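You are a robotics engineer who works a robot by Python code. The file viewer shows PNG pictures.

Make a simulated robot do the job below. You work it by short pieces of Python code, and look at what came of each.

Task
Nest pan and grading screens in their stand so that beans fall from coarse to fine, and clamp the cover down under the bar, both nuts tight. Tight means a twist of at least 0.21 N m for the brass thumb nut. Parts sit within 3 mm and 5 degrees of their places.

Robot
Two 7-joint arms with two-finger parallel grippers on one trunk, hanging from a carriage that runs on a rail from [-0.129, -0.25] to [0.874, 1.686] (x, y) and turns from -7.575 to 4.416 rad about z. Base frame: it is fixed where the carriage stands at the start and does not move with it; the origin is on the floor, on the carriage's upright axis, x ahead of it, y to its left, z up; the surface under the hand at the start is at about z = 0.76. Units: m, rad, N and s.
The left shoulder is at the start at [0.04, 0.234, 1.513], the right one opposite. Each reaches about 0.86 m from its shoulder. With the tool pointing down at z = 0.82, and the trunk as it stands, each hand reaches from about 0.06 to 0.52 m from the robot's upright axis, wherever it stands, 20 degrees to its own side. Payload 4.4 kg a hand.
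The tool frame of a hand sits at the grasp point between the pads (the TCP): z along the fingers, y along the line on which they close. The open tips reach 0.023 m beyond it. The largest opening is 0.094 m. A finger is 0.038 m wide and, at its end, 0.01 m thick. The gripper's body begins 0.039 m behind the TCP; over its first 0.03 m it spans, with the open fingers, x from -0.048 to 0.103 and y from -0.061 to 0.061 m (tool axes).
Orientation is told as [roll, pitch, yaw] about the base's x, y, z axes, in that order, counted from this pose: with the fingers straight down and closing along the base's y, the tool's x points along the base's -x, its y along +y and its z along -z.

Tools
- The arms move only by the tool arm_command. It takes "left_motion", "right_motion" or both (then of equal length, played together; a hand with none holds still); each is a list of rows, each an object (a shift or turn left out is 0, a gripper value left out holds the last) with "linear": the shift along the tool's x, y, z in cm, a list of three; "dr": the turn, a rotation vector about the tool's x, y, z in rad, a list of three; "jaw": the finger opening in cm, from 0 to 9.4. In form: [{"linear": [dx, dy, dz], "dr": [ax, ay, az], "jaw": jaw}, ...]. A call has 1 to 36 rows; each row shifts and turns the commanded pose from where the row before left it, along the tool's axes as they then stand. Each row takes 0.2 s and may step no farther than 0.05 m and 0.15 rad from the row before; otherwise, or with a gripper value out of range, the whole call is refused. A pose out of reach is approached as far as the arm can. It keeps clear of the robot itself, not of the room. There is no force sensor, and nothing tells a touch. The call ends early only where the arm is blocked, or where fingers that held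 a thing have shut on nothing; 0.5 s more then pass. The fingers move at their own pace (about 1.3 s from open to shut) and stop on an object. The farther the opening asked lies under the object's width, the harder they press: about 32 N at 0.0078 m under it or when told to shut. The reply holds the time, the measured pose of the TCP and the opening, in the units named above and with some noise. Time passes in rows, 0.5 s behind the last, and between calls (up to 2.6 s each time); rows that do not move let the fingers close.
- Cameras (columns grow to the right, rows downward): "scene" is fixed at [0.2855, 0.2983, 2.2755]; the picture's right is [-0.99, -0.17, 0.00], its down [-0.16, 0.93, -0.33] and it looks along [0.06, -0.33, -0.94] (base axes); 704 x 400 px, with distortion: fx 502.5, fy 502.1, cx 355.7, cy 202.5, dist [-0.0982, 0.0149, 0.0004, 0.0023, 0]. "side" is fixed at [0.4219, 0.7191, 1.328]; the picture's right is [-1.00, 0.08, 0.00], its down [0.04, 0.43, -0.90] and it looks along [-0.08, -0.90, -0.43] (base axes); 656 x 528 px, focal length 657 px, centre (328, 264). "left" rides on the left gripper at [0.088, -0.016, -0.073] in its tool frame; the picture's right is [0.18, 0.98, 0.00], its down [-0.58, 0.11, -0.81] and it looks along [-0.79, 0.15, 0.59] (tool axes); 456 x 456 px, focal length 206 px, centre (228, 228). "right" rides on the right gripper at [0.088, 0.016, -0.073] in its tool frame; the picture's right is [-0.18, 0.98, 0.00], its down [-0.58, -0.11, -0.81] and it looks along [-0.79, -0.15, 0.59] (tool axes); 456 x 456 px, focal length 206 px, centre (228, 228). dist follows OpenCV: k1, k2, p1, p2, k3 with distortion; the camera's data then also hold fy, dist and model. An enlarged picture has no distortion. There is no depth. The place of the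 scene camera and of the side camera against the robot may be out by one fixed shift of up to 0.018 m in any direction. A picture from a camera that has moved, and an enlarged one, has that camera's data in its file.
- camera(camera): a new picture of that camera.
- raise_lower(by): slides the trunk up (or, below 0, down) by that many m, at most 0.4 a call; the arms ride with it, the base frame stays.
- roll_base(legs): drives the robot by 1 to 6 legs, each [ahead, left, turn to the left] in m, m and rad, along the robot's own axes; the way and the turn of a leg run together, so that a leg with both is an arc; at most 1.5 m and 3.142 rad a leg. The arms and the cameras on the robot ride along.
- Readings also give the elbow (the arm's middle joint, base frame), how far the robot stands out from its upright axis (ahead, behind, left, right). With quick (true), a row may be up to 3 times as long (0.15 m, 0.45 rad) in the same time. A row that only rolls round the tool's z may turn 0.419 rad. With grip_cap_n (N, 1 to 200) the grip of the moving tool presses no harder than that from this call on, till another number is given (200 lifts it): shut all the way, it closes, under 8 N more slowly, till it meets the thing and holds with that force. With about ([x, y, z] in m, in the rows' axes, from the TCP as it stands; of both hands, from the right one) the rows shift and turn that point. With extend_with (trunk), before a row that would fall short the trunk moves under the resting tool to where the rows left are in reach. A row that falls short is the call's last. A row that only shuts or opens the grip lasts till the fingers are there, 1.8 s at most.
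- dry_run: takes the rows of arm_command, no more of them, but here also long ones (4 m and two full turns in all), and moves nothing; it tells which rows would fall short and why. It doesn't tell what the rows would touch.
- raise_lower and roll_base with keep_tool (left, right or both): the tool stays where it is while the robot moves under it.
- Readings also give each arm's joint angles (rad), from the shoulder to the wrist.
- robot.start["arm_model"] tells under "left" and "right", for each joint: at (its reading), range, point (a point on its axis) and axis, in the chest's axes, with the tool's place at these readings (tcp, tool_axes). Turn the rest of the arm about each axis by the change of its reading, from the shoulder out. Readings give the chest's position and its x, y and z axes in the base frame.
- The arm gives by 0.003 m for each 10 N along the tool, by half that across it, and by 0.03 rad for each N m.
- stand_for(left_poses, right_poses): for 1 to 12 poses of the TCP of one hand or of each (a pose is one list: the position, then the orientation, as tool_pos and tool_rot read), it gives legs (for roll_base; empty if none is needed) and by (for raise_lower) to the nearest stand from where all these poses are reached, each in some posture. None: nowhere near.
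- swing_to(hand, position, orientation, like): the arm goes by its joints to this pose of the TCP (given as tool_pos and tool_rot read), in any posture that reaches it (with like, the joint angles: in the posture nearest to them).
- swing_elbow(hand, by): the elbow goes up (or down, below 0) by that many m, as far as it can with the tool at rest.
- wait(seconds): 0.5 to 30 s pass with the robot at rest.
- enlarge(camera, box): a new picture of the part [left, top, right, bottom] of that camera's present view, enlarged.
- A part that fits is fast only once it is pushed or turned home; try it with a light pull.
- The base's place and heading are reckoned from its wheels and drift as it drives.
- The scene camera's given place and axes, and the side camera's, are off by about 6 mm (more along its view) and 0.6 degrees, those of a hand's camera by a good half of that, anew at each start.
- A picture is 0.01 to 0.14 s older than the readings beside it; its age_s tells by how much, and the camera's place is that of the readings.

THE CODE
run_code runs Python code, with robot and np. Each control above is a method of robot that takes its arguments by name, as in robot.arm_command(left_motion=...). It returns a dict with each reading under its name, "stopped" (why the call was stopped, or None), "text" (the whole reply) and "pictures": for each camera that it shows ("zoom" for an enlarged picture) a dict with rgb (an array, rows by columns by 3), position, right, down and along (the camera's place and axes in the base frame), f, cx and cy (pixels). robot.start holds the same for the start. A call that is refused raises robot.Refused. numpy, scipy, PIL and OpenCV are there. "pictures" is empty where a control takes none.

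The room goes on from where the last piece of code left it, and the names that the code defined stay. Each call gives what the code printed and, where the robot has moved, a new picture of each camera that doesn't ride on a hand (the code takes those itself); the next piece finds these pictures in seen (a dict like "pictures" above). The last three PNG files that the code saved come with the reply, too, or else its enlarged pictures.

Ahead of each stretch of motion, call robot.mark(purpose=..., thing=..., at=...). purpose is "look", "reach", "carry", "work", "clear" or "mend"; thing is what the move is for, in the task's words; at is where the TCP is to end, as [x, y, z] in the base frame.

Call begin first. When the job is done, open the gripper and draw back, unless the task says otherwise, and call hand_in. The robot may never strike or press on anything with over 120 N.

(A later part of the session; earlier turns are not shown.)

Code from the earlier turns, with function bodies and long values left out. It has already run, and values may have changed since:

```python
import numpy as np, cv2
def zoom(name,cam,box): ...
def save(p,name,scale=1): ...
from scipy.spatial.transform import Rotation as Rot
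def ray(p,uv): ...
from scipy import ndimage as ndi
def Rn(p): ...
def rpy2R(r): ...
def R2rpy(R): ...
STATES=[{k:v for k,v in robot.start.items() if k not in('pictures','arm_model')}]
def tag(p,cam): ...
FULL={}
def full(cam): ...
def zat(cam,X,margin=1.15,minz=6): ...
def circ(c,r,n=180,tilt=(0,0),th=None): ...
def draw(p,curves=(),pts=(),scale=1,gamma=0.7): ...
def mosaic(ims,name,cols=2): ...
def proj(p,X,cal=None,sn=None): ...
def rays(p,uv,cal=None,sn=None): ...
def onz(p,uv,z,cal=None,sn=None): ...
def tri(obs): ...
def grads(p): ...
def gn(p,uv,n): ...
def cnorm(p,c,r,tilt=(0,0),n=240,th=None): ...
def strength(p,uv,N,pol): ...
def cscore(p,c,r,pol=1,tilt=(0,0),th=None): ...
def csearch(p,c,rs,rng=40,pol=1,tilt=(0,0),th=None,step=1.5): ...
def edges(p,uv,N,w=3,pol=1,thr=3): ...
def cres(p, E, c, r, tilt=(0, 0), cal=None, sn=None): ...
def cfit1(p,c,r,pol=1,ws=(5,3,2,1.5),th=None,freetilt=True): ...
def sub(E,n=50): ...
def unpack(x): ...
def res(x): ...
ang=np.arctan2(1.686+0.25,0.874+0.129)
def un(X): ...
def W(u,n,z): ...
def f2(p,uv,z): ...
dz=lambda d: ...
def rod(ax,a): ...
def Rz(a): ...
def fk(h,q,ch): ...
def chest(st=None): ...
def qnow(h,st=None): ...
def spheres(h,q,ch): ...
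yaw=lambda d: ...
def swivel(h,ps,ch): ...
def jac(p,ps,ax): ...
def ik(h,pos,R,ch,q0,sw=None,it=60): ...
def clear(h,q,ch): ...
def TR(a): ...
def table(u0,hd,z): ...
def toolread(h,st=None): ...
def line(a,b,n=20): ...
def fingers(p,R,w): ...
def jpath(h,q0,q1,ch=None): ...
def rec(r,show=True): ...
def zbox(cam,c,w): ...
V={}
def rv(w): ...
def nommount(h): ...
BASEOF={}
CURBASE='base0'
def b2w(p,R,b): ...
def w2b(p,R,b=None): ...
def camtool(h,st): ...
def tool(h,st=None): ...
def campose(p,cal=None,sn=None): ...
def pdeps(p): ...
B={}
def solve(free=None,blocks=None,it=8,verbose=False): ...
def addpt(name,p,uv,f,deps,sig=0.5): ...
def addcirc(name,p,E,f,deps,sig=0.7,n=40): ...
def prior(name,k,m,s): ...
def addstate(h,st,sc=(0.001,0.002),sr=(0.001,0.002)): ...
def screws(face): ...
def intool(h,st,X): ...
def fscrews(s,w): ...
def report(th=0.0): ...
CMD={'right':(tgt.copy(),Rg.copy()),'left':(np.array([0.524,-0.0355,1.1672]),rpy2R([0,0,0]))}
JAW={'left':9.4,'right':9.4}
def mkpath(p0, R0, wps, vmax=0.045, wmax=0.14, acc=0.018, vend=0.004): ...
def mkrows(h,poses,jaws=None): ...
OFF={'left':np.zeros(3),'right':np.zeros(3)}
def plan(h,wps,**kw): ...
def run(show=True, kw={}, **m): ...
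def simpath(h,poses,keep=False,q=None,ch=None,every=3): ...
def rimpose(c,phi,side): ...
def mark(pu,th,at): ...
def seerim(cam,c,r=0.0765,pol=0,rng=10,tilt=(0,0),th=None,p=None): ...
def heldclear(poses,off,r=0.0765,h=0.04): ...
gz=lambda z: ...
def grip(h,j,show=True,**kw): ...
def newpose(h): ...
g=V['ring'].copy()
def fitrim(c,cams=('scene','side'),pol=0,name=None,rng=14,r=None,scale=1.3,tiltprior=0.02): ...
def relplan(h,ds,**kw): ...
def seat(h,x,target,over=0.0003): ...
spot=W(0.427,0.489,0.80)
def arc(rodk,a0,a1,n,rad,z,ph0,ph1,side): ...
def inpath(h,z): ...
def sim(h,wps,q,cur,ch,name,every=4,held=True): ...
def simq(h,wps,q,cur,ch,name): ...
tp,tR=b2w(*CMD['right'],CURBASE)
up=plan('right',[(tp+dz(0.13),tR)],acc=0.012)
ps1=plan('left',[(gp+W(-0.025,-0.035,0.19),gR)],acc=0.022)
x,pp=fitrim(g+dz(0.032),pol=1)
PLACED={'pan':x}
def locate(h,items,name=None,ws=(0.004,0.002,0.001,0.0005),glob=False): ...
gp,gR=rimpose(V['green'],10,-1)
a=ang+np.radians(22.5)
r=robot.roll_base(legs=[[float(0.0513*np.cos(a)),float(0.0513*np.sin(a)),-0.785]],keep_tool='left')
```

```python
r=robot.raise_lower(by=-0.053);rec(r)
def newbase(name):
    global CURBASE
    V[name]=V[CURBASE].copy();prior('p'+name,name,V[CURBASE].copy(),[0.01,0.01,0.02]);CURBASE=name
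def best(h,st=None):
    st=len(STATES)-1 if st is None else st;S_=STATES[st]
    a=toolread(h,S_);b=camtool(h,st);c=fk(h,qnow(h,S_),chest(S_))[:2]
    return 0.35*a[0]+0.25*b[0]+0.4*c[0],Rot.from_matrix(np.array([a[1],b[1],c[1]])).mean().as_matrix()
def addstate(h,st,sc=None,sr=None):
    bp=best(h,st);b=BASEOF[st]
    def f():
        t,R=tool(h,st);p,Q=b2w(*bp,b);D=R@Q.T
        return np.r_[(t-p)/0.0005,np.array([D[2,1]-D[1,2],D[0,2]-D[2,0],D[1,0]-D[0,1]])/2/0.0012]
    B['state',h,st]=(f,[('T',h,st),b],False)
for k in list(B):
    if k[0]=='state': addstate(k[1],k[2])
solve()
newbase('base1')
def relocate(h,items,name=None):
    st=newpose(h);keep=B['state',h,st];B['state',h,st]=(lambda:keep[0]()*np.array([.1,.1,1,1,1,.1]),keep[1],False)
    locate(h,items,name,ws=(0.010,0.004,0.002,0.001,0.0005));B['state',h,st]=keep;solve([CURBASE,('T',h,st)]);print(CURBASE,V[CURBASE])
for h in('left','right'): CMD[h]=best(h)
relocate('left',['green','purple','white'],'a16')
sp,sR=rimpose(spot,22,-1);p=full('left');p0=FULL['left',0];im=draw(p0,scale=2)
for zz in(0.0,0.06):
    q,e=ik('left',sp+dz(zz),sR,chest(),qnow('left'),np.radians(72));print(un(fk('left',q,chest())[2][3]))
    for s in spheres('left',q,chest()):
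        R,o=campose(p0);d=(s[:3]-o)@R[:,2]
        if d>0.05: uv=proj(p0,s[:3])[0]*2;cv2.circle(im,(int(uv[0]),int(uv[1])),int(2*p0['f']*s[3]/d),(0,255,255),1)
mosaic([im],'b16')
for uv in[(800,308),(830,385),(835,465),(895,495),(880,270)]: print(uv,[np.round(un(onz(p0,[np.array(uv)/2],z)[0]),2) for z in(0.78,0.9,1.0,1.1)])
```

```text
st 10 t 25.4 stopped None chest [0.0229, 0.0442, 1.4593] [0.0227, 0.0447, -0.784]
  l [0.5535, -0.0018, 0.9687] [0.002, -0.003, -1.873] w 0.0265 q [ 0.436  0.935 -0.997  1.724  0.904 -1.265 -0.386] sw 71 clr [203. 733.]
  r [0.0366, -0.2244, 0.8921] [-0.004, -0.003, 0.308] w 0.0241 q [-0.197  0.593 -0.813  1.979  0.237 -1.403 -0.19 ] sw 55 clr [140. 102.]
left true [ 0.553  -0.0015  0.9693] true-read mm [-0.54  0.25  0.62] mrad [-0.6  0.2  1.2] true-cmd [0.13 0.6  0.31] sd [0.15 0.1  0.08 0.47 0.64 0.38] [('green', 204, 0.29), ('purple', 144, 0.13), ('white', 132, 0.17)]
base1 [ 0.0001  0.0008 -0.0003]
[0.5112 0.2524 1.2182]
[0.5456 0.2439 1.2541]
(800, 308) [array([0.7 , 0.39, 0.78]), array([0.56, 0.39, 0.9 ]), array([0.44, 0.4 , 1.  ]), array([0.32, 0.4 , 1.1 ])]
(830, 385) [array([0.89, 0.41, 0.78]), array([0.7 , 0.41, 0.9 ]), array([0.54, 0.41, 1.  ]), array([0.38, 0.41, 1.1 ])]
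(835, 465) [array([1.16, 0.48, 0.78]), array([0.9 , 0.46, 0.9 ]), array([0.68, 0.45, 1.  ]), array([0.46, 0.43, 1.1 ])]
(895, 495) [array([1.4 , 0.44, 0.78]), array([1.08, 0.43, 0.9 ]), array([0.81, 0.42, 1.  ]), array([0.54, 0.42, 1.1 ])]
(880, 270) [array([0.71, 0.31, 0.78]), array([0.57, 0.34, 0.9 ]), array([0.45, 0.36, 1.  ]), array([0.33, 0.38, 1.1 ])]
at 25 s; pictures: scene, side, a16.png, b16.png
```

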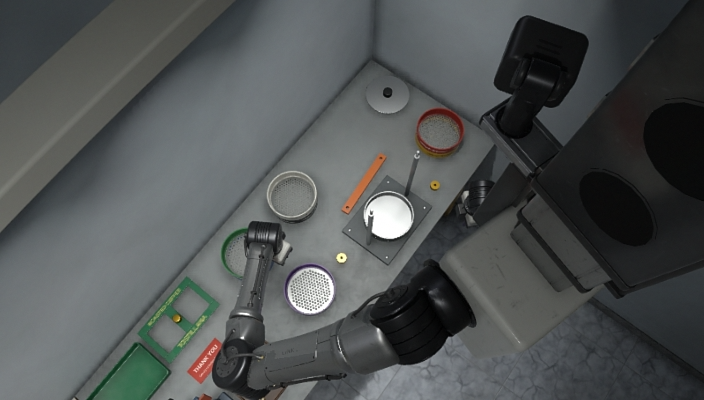

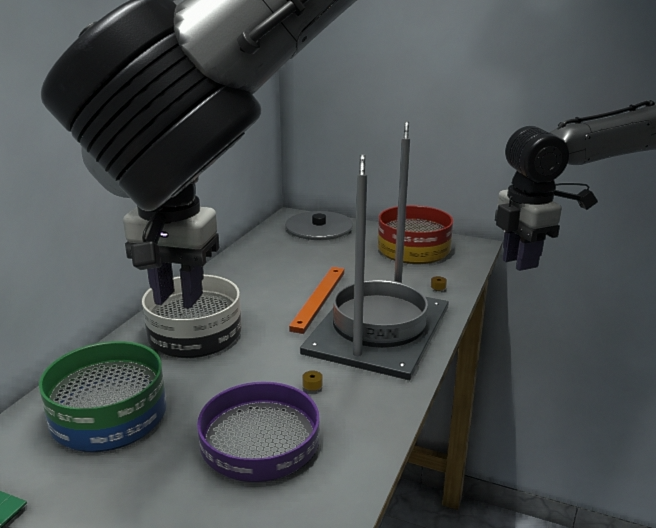

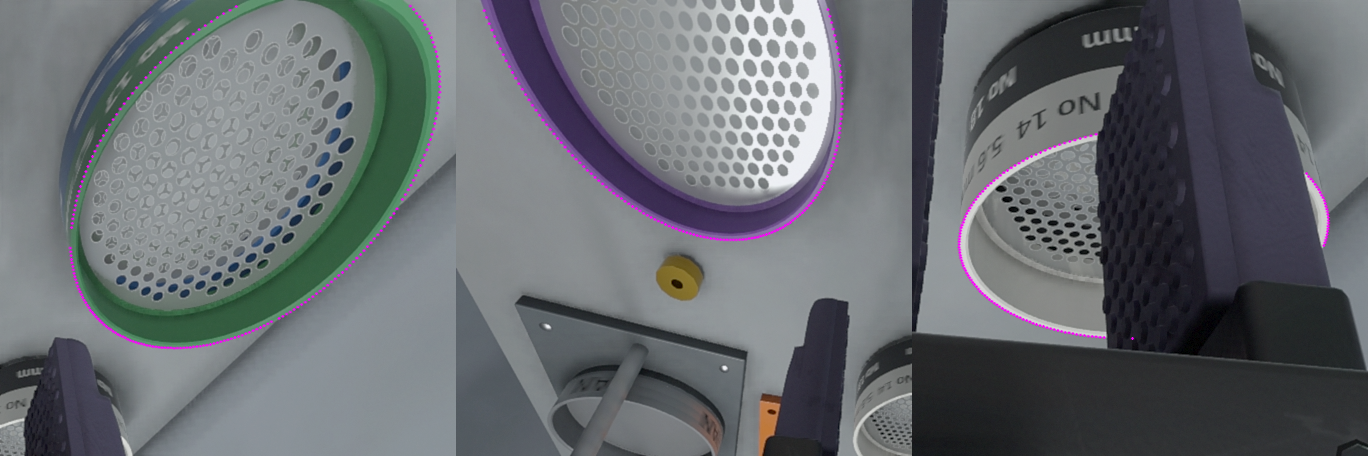

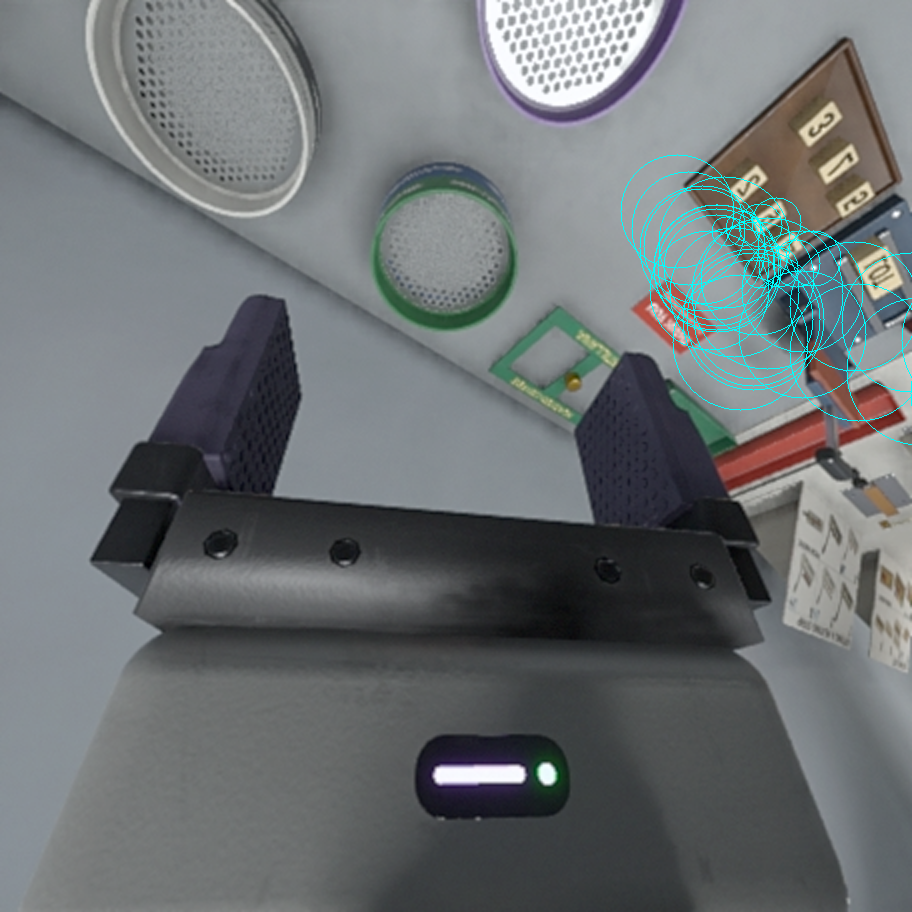

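```python
def go(h,wps,jaws=None,show=True,minclr=0.02,kw={},**k):
    k.setdefault('vmax',0.035);k.setdefault('acc',0.012)
    ps=plan(h,wps,**k);check(h,ps,minclr);return run(show=show,kw=kw,**{h:(ps,jaws)})
def check(h,ps,minclr=0.02):
    q=qnow(h);ch=chest();cl=[]
    for p,R in ps: q,e=ik(h,p,R,ch,q);cl.append(clear(h,q,ch))
    t=robot.dry_run(**{h+'_motion':mkrows(h,ps)})['text'];m=np.min(cl,0)
    print('check',h,len(ps),'rows; rod/wall',np.round(m*1e3),t)
    assert m.min()>minclr and t.startswith('every row is in reach')
gp,gR=rimpose(V['green'],10,-1)
go('left',[(gp+dz(0.07),gR,0.035),(gp,gR)])
newpose('left');print((tool('left')[0]-gp)*1e3)
assert np.abs(tool('left')[0]-gp).max()<0.003
grip('left',0,show=False)
sp,sR=rimpose(spot,22,-1)
mark('carry','grading screen No 17 (green), aside to free No 13',sp)
go('left',[(gp+dz(0.022),gR)],acc=0.008)
HOFF={'left':np.array([0,0.0738,0.0]),'right':np.array([0,-0.0738,0.0])}
def heldc(h): newpose(h);t,R=tool(h);return t+R@HOFF[h]
x,pp=fitrim(heldc('left'),name='a17')
```

```text
check left 8 rows; rod/wall [205. 735.] every row is in reach
st 11 t 27.3 stopped None chest [0.0228, 0.0442, 1.4593] [0.0227, 0.0447, -0.784]
  l [0.5948, 0.0045, 0.8311] [0.001, -0.003, -1.873] w 0.0265 q [ 0.433  0.691 -1.028  1.124  0.913 -0.981 -0.696] sw 66 clr [237. 736.]
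  r [0.0367, -0.2248, 0.8914] [-0.004, -0.003, 0.308] w 0.0241 q [-0.197  0.592 -0.813  1.977  0.236 -1.401 -0.19 ] sw 55 clr [140. 102.]
  rows 8 left read-cmd mm [-1.1  2.6  0.4] mrad [-3.2 -0.1  1. ]
["left joints allow a turn about the tool's z of: [2.443, -5.061]"]
[-1.7123  1.4939 -0.0925]
["left joints allow a turn about the tool's z of: [2.443, -5.061]"]
check left 4 rows; rod/wall [238. 736.] every row is in reach
st 13 t 29.4 stopped None chest [0.0227, 0.0443, 1.4592] [0.0227, 0.0448, -0.784]
  l [0.5951, 0.0038, 0.8511] [-0.007, 0.005, -1.872] w 0.0053 q [ 0.438  0.731 -1.021  1.206  0.913 -1.038 -0.661] sw 66 clr [239. 736.]
  r [0.0366, -0.2246, 0.8914] [-0.004, -0.003, 0.308] w 0.0241 q [-0.197  0.593 -0.813  1.977  0.237 -1.401 -0.19 ] sw 55 clr [140. 102.]
  rows 4 left read-cmd mm [-0.8  1.9 -1.6] mrad [6.9 5.2 2. ]
["left joints allow a turn about the tool's z of: [2.443, -4.887]"]
rim [ 0.6656 -0.0179  0.8515] -guess(u,n,z) mm [-0.1  -0.19  0.74] tilt about u,n deg [0.49 0.01] sd [0.04 0.06 0.06 0.58 0.75] [('scene', 165, 0.39), ('side', 157, 0.16)]
at 29 s; pictures: scene, side, a17.png
```

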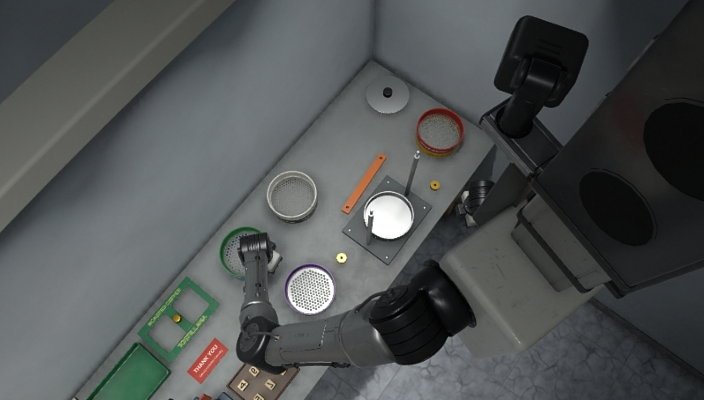

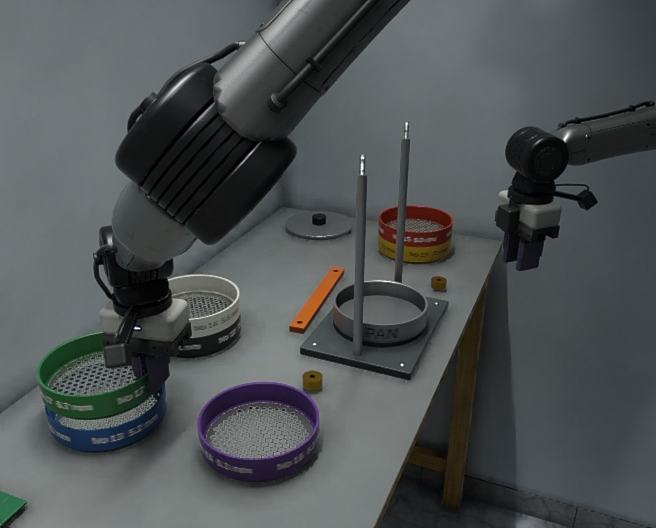

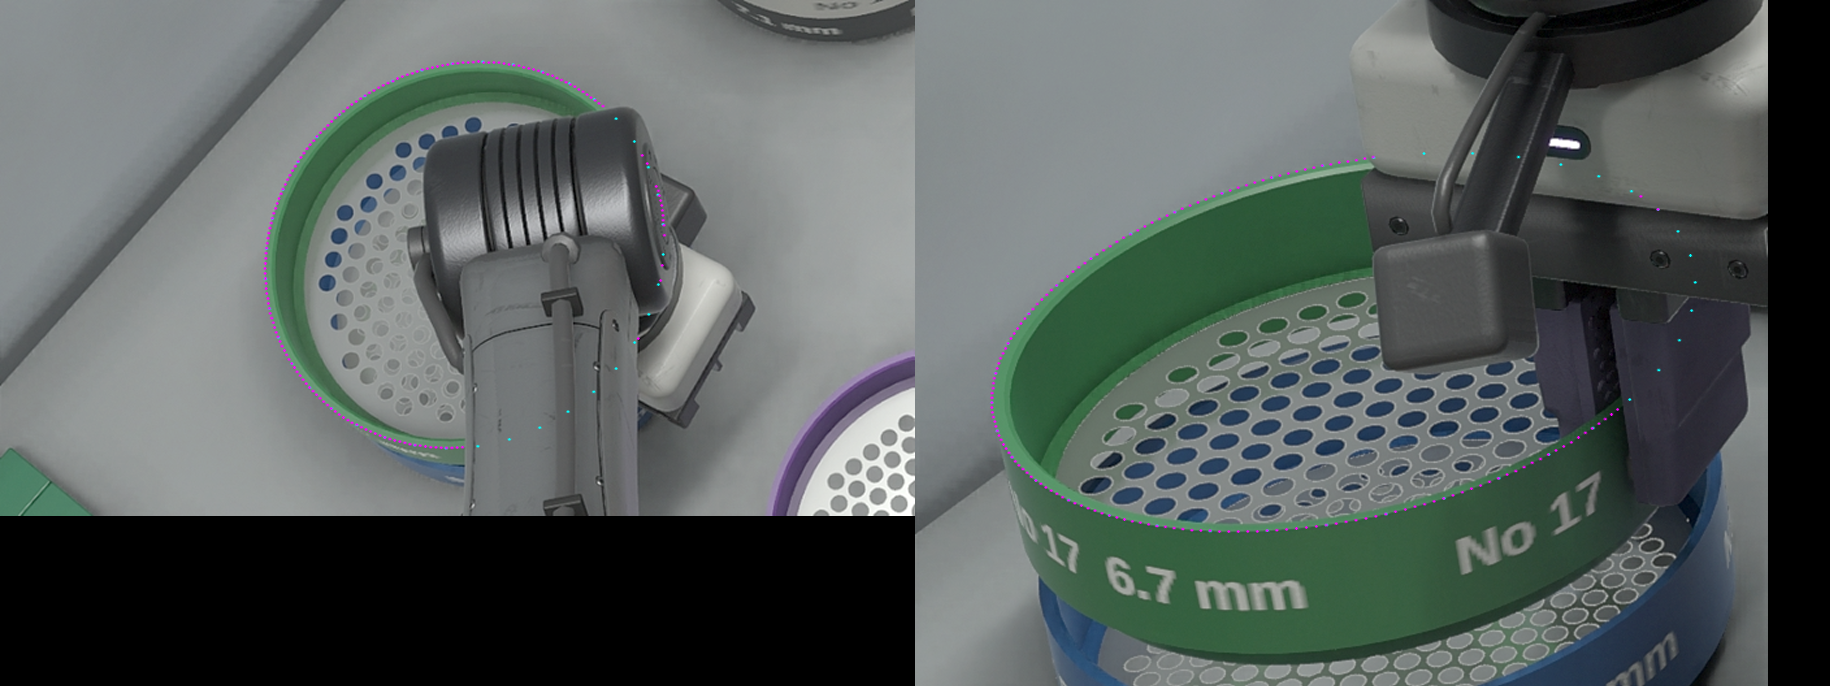

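```python
OFF['left']=np.array([0.001,-0.0012,0.0])
spot[2]=V['purple'][2];sp,sR=rimpose(spot,22,-1)
go('left',[(sp+dz(0.058),sR,0.016),(sp,sR)],acc=0.010,vend=0.002)
x,pp=fitrim(spot,cams=('scene',),tiltprior=0.003);V['green2']=np.r_[onz(pp['scene'][0],proj(pp['scene'][0],x[:3]),spot[2])[0]]
x,pp=fitrim(V['green']-dz(0.032),name='a18');V['blue']=x[:3].copy()
print(heldc('left'),V['green2'])
```

```text
check left 10 rows; rod/wall [239. 736.] every row is in reach
st 14 t 31.6 stopped None chest [0.0228, 0.0444, 1.4594] [0.0227, 0.0448, -0.784]
  l [0.5585, 0.1618, 0.7991] [-0.001, 0.002, -1.664] w 0.0053 q [ 0.138  0.899 -0.972  1.251  0.93  -0.756 -0.517] sw 68 clr [307. 736.]
  r [0.0368, -0.2246, 0.8913] [-0.004, -0.003, 0.308] w 0.0241 q [-0.197  0.592 -0.813  1.977  0.236 -1.401 -0.19 ] sw 55 clr [140. 102.]
  rows 10 left read-cmd mm [0.5 2.5 0.3] mrad [2.1 0.8 0.5]
["left joints allow a turn about the tool's z of: [3.316, -5.76]"]
rim [0.637  0.1519 0.7715] -guess(u,n,z) mm [  0.89   6.77 -28.22] tilt about u,n deg [0.34 0.53] sd [0.26 0.09 0.97 2.71 2.77] [('scene', 130, 0.91)]
rim [ 0.6649 -0.0184  0.7997] -guess(u,n,z) mm [ 0.32 -1.9  -0.07] tilt about u,n deg [ 0.08 -0.02] sd [0.04 0.06 0.07 0.58 1.08] [('scene', 240, 0.16), ('side', 134, 0.5)]
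[0.6322 0.1549 0.7992] [0.6305 0.1544 0.7998]
at 32 s; pictures: scene, side, a18.png
```

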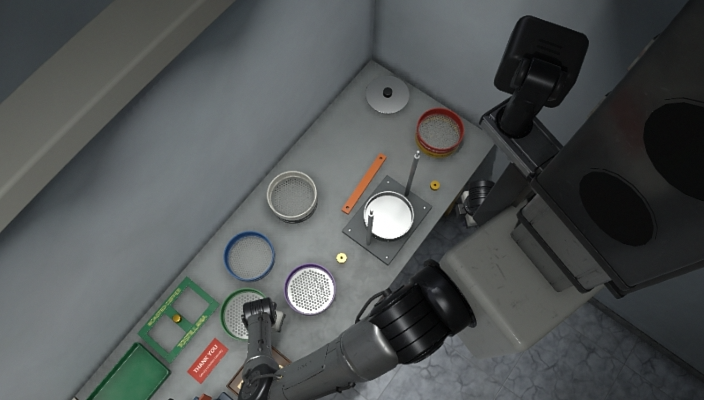

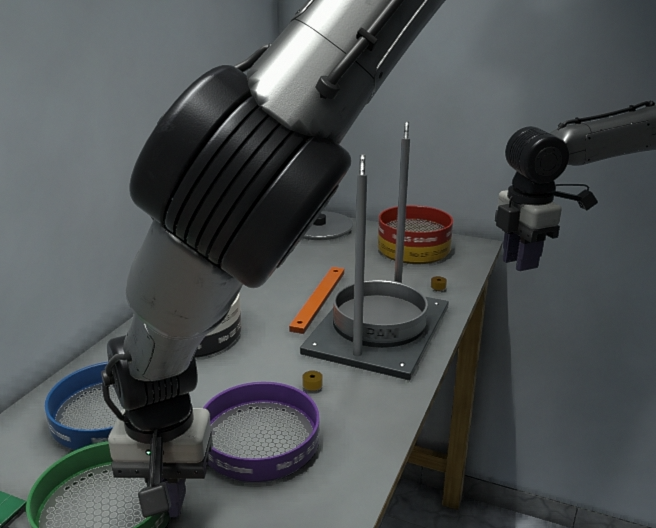

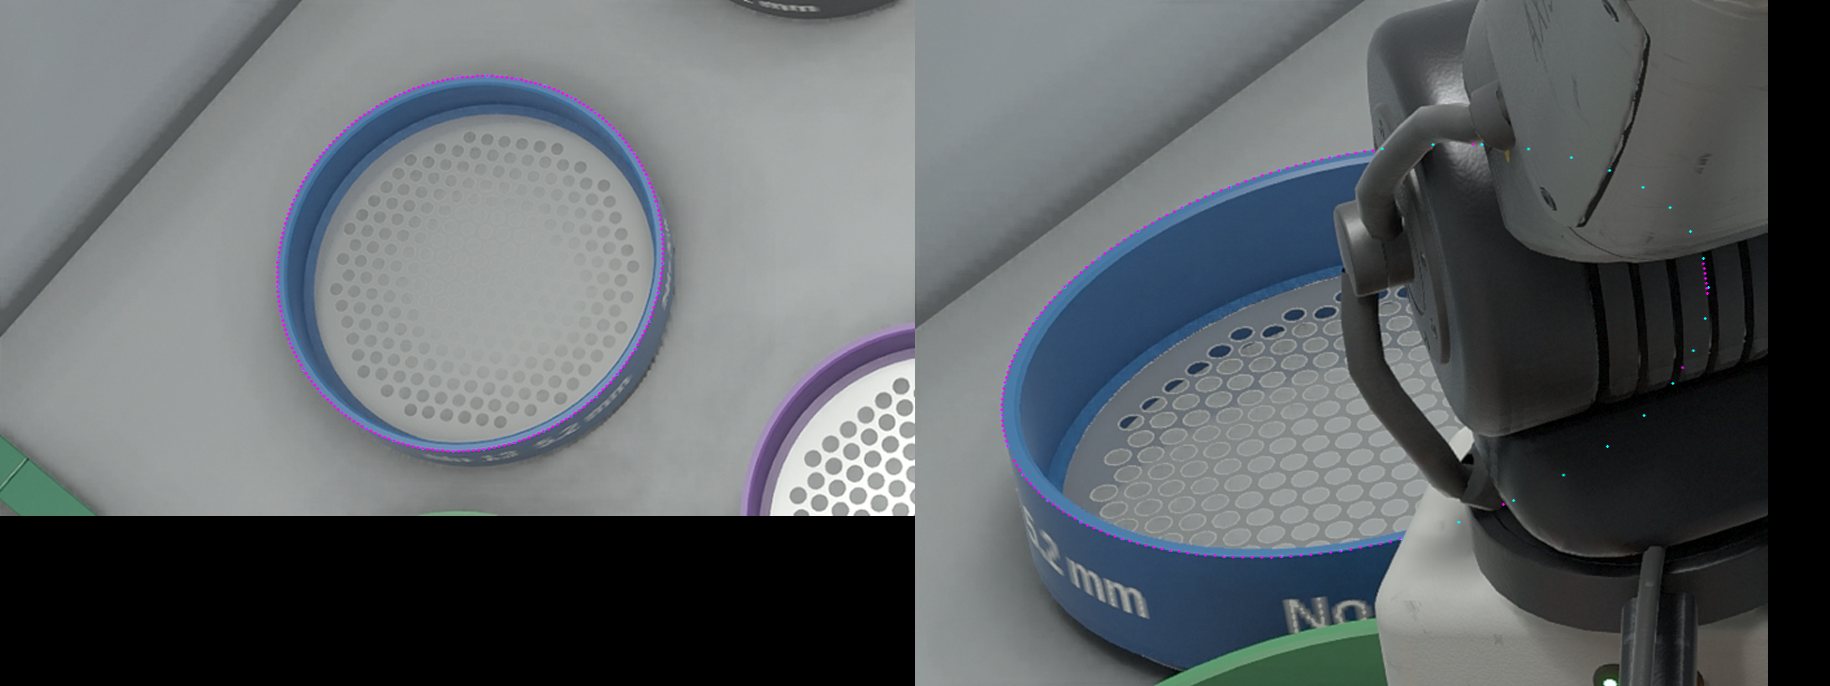

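```python
mark('clear','grading screen No 17 (green)',sp+dz(0.04))
grip('left',2.4,show=False)
bp,bR=rimpose(V['blue'],5,-1)
mark('reach','grading screen No 13 (blue)',bp)
OFF['left']=np.array([0.0003,-0.0015,0.0])
go('left',[(sp+dz(0.055),sR,0.022),(bp+dz(0.055),bR,0.022),(bp,bR)],acc=0.010,vend=0.002)
newpose('left');print((tool('left')[0]-bp)*1e3)
x,pp=fitrim(W(*un([0.6322,0.1549,0.7998])),rng=6,name='a19');V['green2']=x[:3].copy()
rp,rR=rimpose(V['red'],-20,1)
q1,e=ik('right',*w2b(rp+dz(0.09),rR),chest(),qnow('right'),np.radians(22));print(q1,e);jpath('right',qnow('right'),q1)
q=q1;cur=(rp+dz(0.09),rR);ch2=chest()
for nm,c,zz in(('red',V['red'],0.929),('yel',V['red']-dz(0.032),1.057)):
    rp_,rR_=rimpose(c,-20,1)
    pre=[] if nm=='red' else [(W(-0.1,0.22,0.97),TR(90),0.06),(W(-0.3,0.23,0.93),TR(75),0.06)]
    q,cur=simq('right',pre+[(rp_+dz(0.06),rR_,0.03),(rp_,rR_)],q,cur,ch2,nm)
    q,cur=simq('right',[(rp_+dz(0.06),rR_,0.04)]+inpath('right',zz),q,cur,ch2,nm+' in')
```

```text
rows 1 left read-cmd mm [ 0.6  3.1 -1.2] mrad [2.1 0.8 0.5]
["left joints allow a turn about the tool's z of: [3.316, -5.76]"]
check left 11 rows; rod/wall [241. 736.] every row is in reach
st 16 t 35.0 stopped None chest [0.0223, 0.0456, 1.4588] [0.0227, 0.0448, -0.784]
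  l [0.5974, 0.0103, 0.7993] [-0.003, 0.002, -1.964] w 0.0244 q [ 0.445  0.625 -1.051  0.958  0.948 -0.906 -0.871] sw 66 clr [243. 737.]
  r [0.0369, -0.2246, 0.8914] [-0.004, -0.003, 0.308] w 0.0241 q [-0.197  0.593 -0.813  1.979  0.237 -1.403 -0.19 ] sw 55 clr [141. 103.]
  rows 11 left read-cmd mm [0.6 2.6 0.6] mrad [ 3.   2.  -2.7]
["left joints allow a turn about the tool's z of: [2.269, -5.061]"]
[-0.0607  1.4007 -0.0223]
rim [0.6326 0.1524 0.7973] -guess(u,n,z) mm [-1.98  1.51 -2.49] tilt about u,n deg [-0.28 -0.08] sd [0.05 0.06 0.09 1.22 0.92] [('scene', 104, 3.72), ('side', 175, 1.33)]
[ 0.0795  0.3698 -0.1892  1.5625  0.3775 -1.5733 -1.3552] 1.0460879390376068e-06
0.0 [-0.1822  0.1345  0.8916] [141. 103.] 55 [-0.003  -0.0006  0.3098]
0.1 [-0.2042  0.1597  0.8903] [122. 105.] 52 [-0.0265  0.0153  0.3576]
0.2 [-0.2262  0.1832  0.8906] [107. 107.] 49 [-0.0425  0.0313  0.403 ]
0.3 [-0.2481  0.2048  0.8922] [ 95. 110.] 45 [-0.0513  0.0456  0.4465]
0.4 [-0.2697  0.2245  0.895 ] [ 85. 112.] 42 [-0.0538  0.0568  0.4889]
0.5 [-0.2907  0.2422  0.8985] [ 81. 115.] 39 [-0.0508  0.0635  0.5306]
0.6 [-0.3109  0.258   0.9027] [ 84. 117.] 36 [-0.0435  0.0646  0.5722]
0.7 [-0.3303  0.272   0.9071] [ 94. 117.] 32 [-0.0333  0.0592  0.614 ]
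0.8 [-0.3484  0.2842  0.9118] [107.  96.] 29 [-0.0215  0.0469  0.6564]
0.9 [-0.3653  0.2948  0.9164] [124.  75.] 26 [-0.0099  0.0271  0.6997]
1.0 [-0.3808  0.304   0.9207] [142.  55.] 22 [0.    0.    0.744]
  red 6 rod/wall [141.  56.] sw 20 22 20 lim   j4 [1.23 1.54] j6min -1.55 j7 -1.42
  red in 19 rod/wall [56. 56.] sw 21 41 26 lim   j4 [1.27 2.1 ] j6min -1.69 j7 -1.28
  yel 16 rod/wall [57. 56.] sw 14 26 14 lim   j4 [1.08 2.03] j6min -1.77 j7 -1.5
  yel in 21 rod/wall [70. 56.] sw 15 36 22 lim {6}  j4 [1.12 2.46] j6min -2.1 j7 -1.27
at 35 s; pictures: scene, side, a19.png
```

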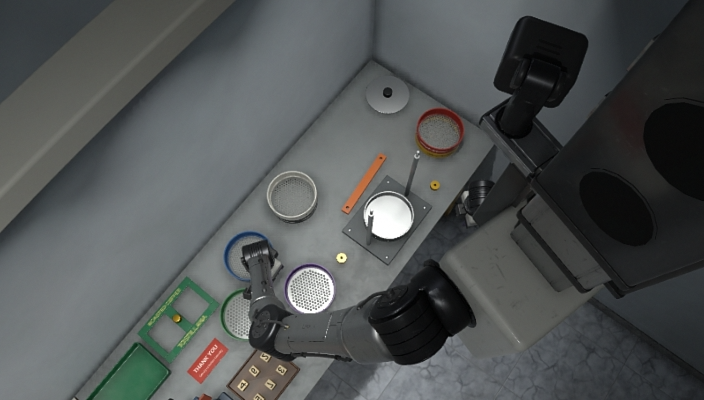

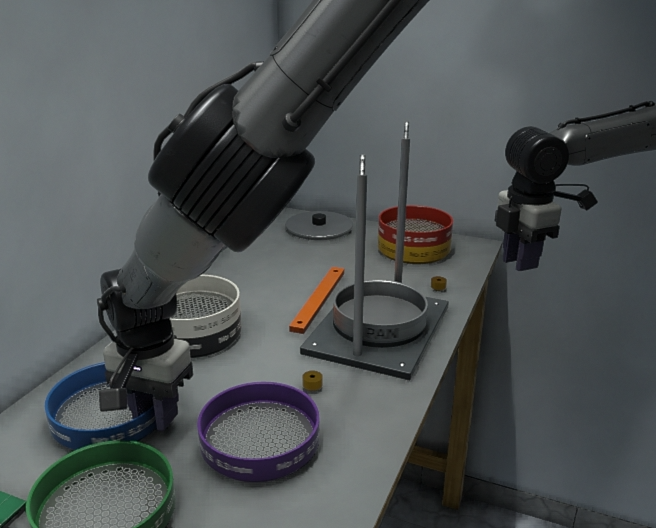

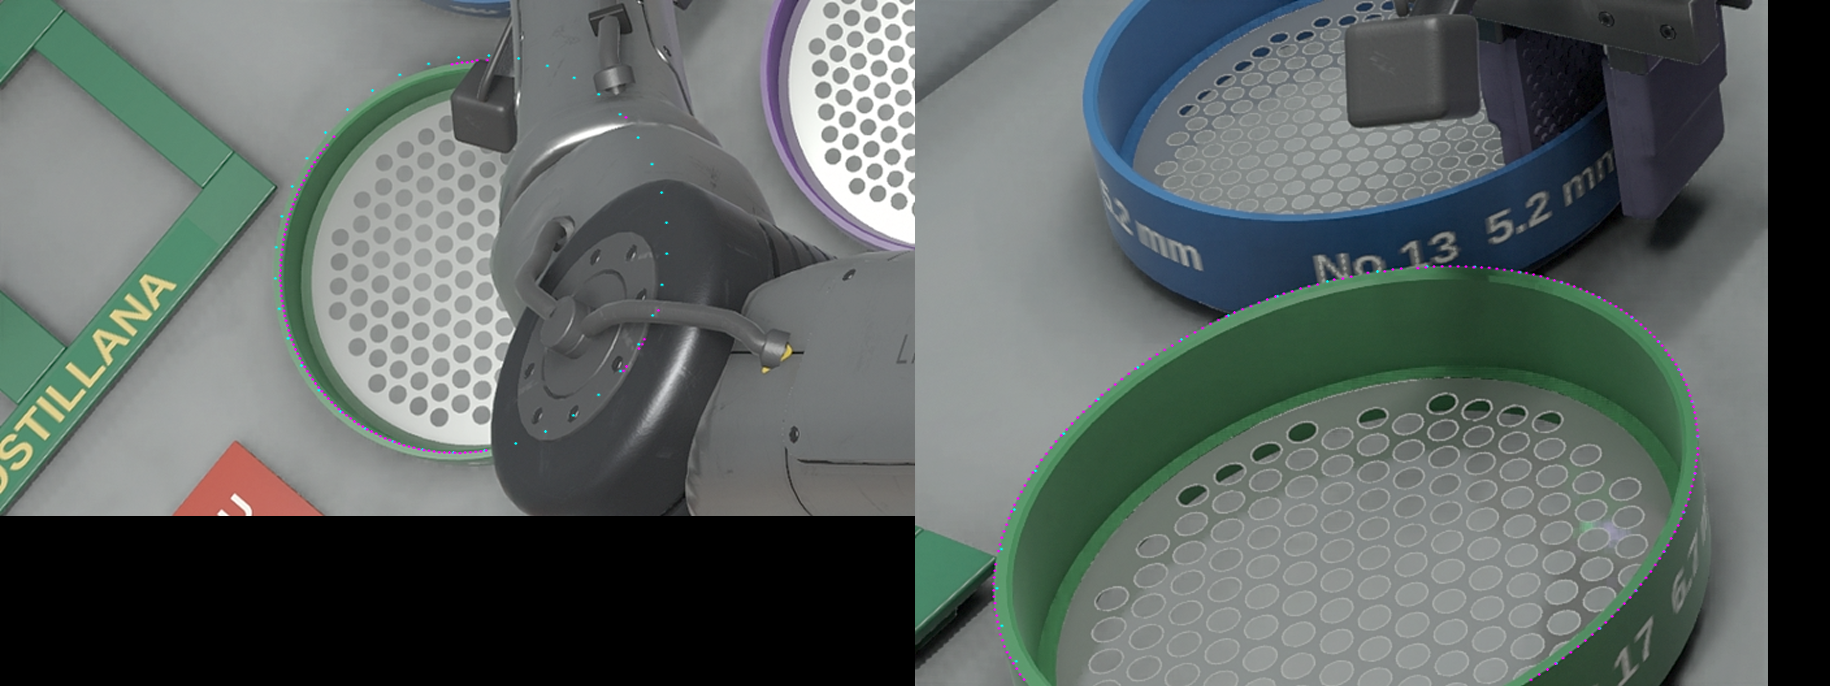

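```python
def fitrim(c,cams=('scene','side'),name=None,rng=0.004,r=None,scale=1.3,tilt=(0,0),tiltprior=0.01,inner=True,zr=None,zprior=0.004,extra=()):
    r=r or V['R'][0];c=np.array(c,float);pics={};d=np.arange(-rng,rng+1e-6,0.00025);dzs=d if zr is None else np.arange(-zr,zr+1e-6,0.00025)
    G=np.stack(np.meshgrid(d,d,dzs),-1).reshape(-1,3);tot=np.zeros(len(G))
    rings=[(r,0.0)]+([(r-0.003,-0.0008)] if inner else [])+list(extra)
    for cam in cams:
        p=zat(cam,np.vstack([circ(c,r*1.05),circ(c-dz(0.03),r)]));pics[cam]=p;sh=proj(p,c+G)-proj(p,c);m=np.ceil(np.abs(sh).max())+1
        a=np.arange(-m,m+.1,1.0);D=np.stack(np.meshgrid(a,a),-1).reshape(-1,1,2);S_=0
        for rr_,z_ in rings:
            uv,N=cnorm(p,c+dz(z_),rr_,tilt,90);S_=S_+np.tanh(strength(p,uv[None]+D,N[None],0)/8).mean(1)
        S_=ndi.gaussian_filter(S_.reshape(len(a),len(a)),0.8);tot+=ndi.map_coordinates(S_,[sh[:,1]+m,sh[:,0]+m],order=1)
    V['held']=np.r_[c+G[tot.argmax()],tilt[0]+1e-6,tilt[1]+1e-6];keys=['heldp'];prior('heldp','held',np.r_[c,tilt],[0.004,0.004,zprior]+[tiltprior]*2);pp={}
    for w in(3,2,1.75,1.5):
        for cam,p in pics.items():
            x=V['held'];E=edges(p,*cnorm(p,x[:3],r,x[3:]),w,0,thr=3)
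            if w<1.6: E=E[np.abs(cres(p,E,x[:3],r,x[3:]))<0.7]
            pp[cam]=(p,E);addcirc(('held',cam),p,E,lambda:(V['held'][:3],r,V['held'][3:]),['held'],n=120,sig=0.25)
            if ('held',cam) not in keys: keys.append(('held',cam))
        sd=solve(['held'],keys,it=15)
    x=V['held'].copy()
    print('rim',x[:3],'-guess(u,n,z) mm',np.round(un(x[:3]-c)*1e3,2),'tilt u,n deg',np.round(np.degrees(un([*x[3:],0]))[:2],2),[(k[1],len(pp[k[1]][1]),round(float(B[k][0]().std()*0.25),2)) for k in keys[1:]])
    for k in keys: del B[k]
    if name: mosaic([draw(p,[circ(x[:3],r,40,x[3:])],E,scale=scale) for p,E in pp.values()],name)
    return x,pp
x,pp=fitrim([0.6322,0.1549,0.7998]);V['green2']=x[:3].copy()
grip('left',0,show=False)
def swing(h,p,R,q,show=True):
    pb,Rb=w2b(p,R);r=robot.swing_to(hand=h,position=list(map(float,pb)),orientation=list(map(float,R2rpy(Rb))),like=list(map(float,q)));rec(r,show);CMD[h]=(pb,Rb)
mark('reach','grading screen No 15 (red)',rp+dz(0.09))
swing('right',rp+dz(0.09),rR,q1)
g=V['ring'].copy();lev=lambda i:g+dz(0.032*(i+1))
mark('carry','grading screen No 13 (blue)',rimpose(lev(1),0,-1)[0])
OFF['left']=np.array([0.0,-0.0025,0.0])
go('left',[(bp+dz(0.078),bR,0.03)]+inpath('left',lev(1)[2]+0.018))
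x,pp=fitrim(heldc('left'),name='a20');print('off',un(x[:3]-lev(1))*1e3)
```

```text
rim [0.632  0.1552 0.7997] -guess(u,n,z) mm [ 0.19 -0.33 -0.06] tilt u,n deg [ 0.02 -0.09] [('scene', 134, 0.18), ('side', 174, 0.21)]
["left joints allow a turn about the tool's z of: [2.269, -5.061]"]
st 18 t 37.9 stopped None chest [0.0222, 0.0455, 1.4589] [0.0227, 0.0447, -0.784]
  l [0.5975, 0.01, 0.7993] [-0.001, 0.002, -1.966] w 0.005 q [ 0.445  0.625 -1.051  0.958  0.946 -0.904 -0.869] sw 66 clr [242. 737.]
  r [0.0946, -0.4784, 0.9202] [0.002, -0.003, 0.746] w 0.0241 q [ 0.084  0.394 -0.218  1.564  0.407 -1.564 -1.332] sw 24 clr [142.  55.]
check left 24 rows; rod/wall [ 41. 415.] every row is in reach
st 19 t 43.0 stopped None chest [0.0222, 0.0456, 1.4587] [0.0227, 0.0447, -0.784]
  l [0.2022, -0.1836, 0.8629] [-0.001, 0.001, -2.05] w 0.005 q [ 0.22   0.106 -1.136  1.445  0.244 -1.445 -0.169] sw 62 clr [ 42. 418.]
  r [0.0946, -0.4779, 0.9198] [0.0, -0.002, 0.745] w 0.0241 q [ 0.082  0.394 -0.218  1.566  0.405 -1.564 -1.328] sw 24 clr [142.  55.]
  rows 24 left read-cmd mm [ 0.5  1.7 -0.7] mrad [ 1.3  0.4 -1.5]
["left joints allow a turn about the tool's z of: [3.84, -1.92]"]
rim [ 0.2668 -0.2169  0.8636] -guess(u,n,z) mm [-0.65 -0.59  0.57] tilt u,n deg [ 0.23 -0.19] [('scene', 144, 0.2), ('side', 125, 0.19)]
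off [-0.9939 -0.0757 17.0045]
at 43 s; pictures: scene, side, a20.png
```

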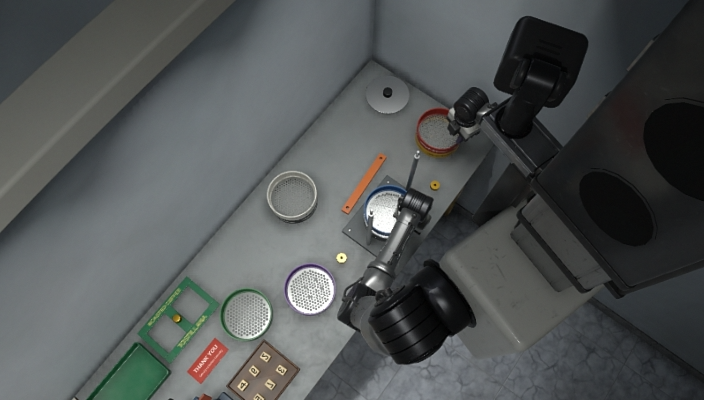

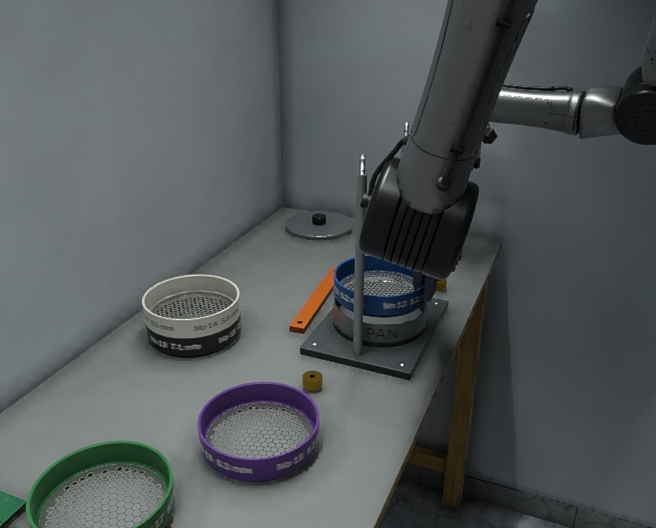

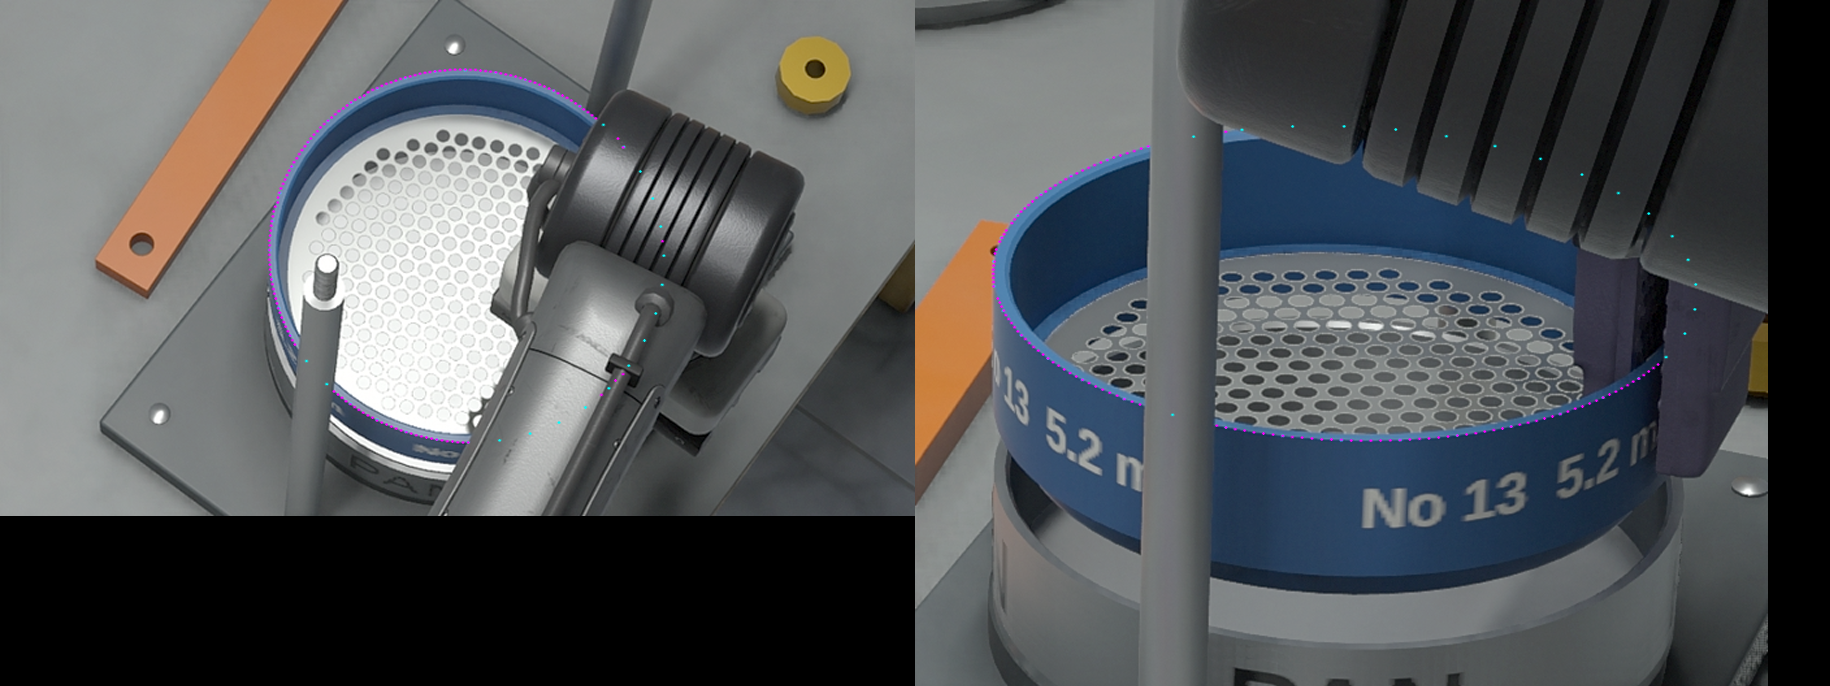

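```python
def aim(i,prev): t=lev(i);t[:2]=(t[:2]+prev[:2])/2;return t
seat('left',x,aim(1,PLACED['pan']))
x,pp=fitrim(lev(1),name='a21')
```

```text
st 20 t 44.2 stopped None chest [0.0223, 0.0455, 1.4587] [0.0227, 0.0447, -0.784]
  l [0.2006, -0.1819, 0.8453] [0.001, 0.002, -2.05] w 0.005 q [ 0.218  0.094 -1.141  1.382  0.237 -1.395 -0.176] sw 62 clr [ 43. 418.]
  r [0.0948, -0.478, 0.9199] [0.0, -0.002, 0.745] w 0.0241 q [ 0.082  0.394 -0.218  1.566  0.405 -1.562 -1.328] sw 24 clr [142.  55.]
  rows 4 left read-cmd mm [-1.1  2.2 -1. ] mrad [ 1.3 -1.8 -1.5]
["left joints allow a turn about the tool's z of: [3.665, -1.92]"]
rim [ 0.2666 -0.216   0.847 ] -guess(u,n,z) mm [-0.28 -0.69  0.34] tilt u,n deg [-0.04 -0.15] [('scene', 153, 0.18), ('side', 157, 0.15)]
at 44 s; pictures: scene, side, a21.png
```

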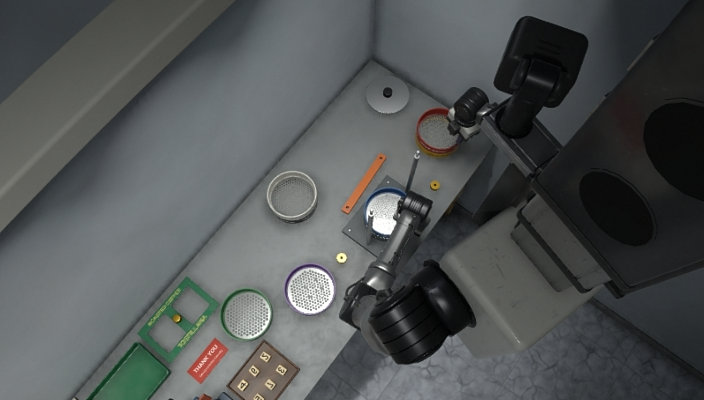

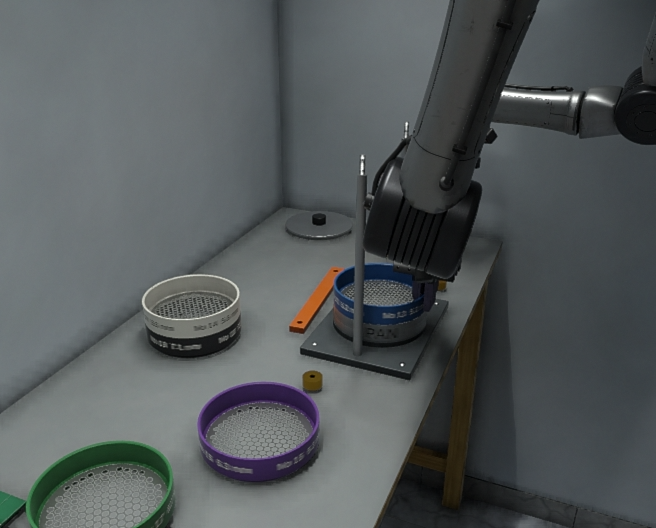

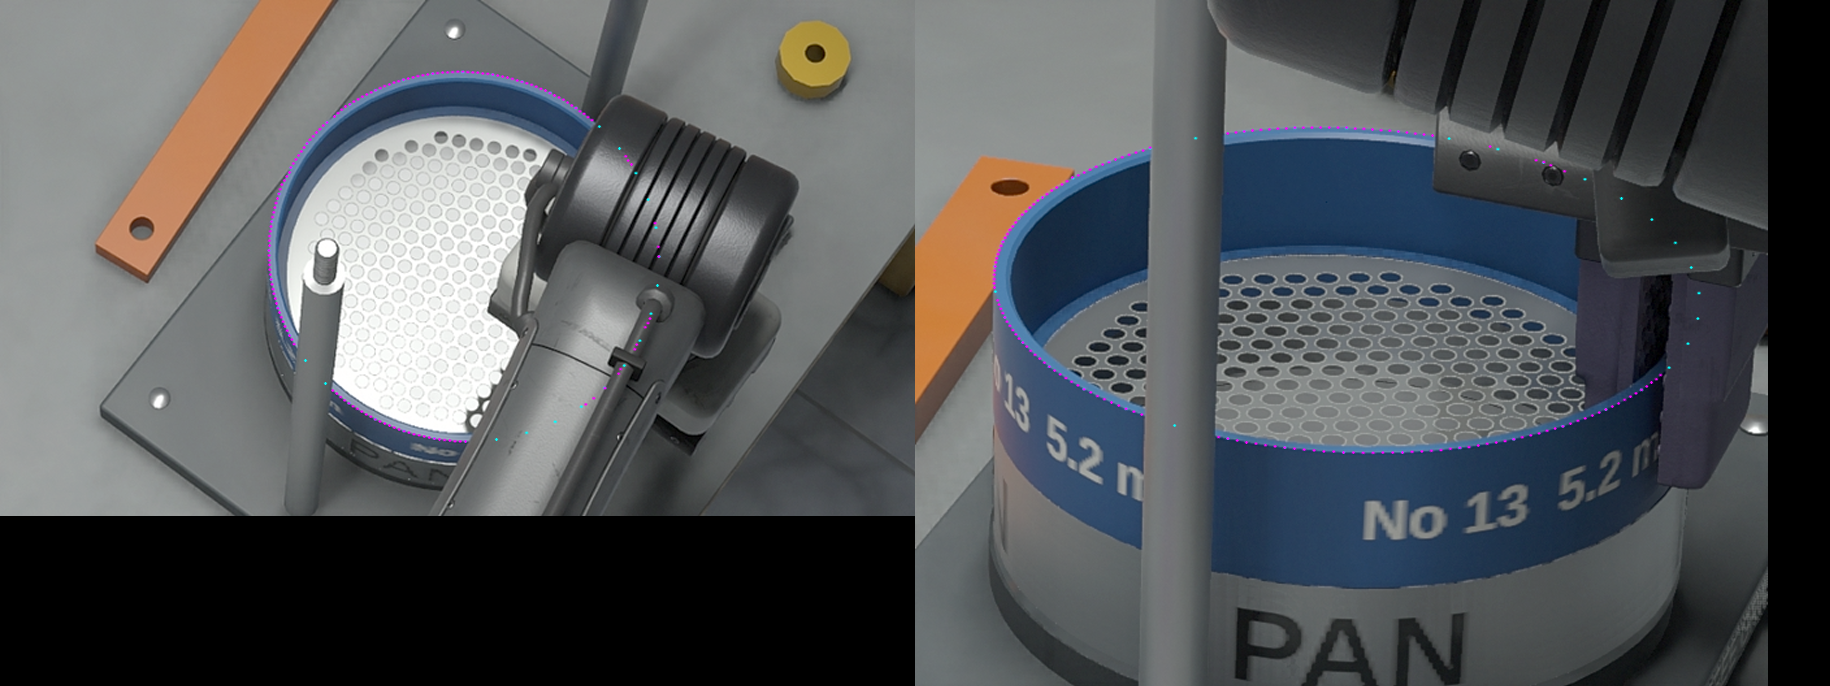

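```python
def wcmd(h): p,R=b2w(*CMD[h],CURBASE);return p-OFF[h],R
tp,tR=wcmd('left');mark('clear','grading screen No 13 (blue)',tp+dz(0.045))
grip('left',2.4,show=False)
wp,wR=rimpose(V['white'],-25,-1);mark('reach','grading screen No 14 (white)',wp)
go('left',[(tp+dz(0.055),tR,0.022),(W(-0.01,0.21,0.905),TR(-95),0.05),(W(0.17,0.25,0.905),TR(-105),0.09),(W(0.15,0.45,0.9),TR(-115),0.06),(wp+dz(0.06),wR,0.028),(wp,wR)],vmax=0.042,vend=0.002)
newpose('left');print((tool('left')[0]-wp)*1e3)
x,pp=fitrim(lev(1));PLACED['blue']=x
```

```text
["left joints allow a turn about the tool's z of: [3.665, -1.92]"]
check left 19 rows; rod/wall [ 42. 416.] every row is in reach
st 22 t 49.3 stopped None chest [0.0222, 0.0455, 1.4592] [0.0227, 0.0447, -0.784]
  l [0.5258, -0.1674, 0.8303] [-0.002, -0.002, -2.482] w 0.0241 q [ 0.602  0.321 -1.096  0.876  0.791 -1.073 -1.164] sw 64 clr [146. 572.]
  r [0.0948, -0.478, 0.9199] [0.0, -0.002, 0.745] w 0.0241 q [ 0.082  0.394 -0.218  1.564  0.405 -1.562 -1.328] sw 24 clr [142.  55.]
  rows 19 left read-cmd mm [-0.9  2.1 -0.5] mrad [0.4 2.8 2.8]
["left joints allow a turn about the tool's z of: [1.92, -4.887]"]
[-1.3131 -0.3175 -0.6843]
rim [ 0.2666 -0.2162  0.8467] -guess(u,n,z) mm [-0.46 -0.62  0.09] tilt u,n deg [-0.    0.01] [('scene', 227, 0.12), ('side', 221, 0.18)]
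at 49 s; pictures: scene, side, 198_zoom.png, 200_zoom.png
```

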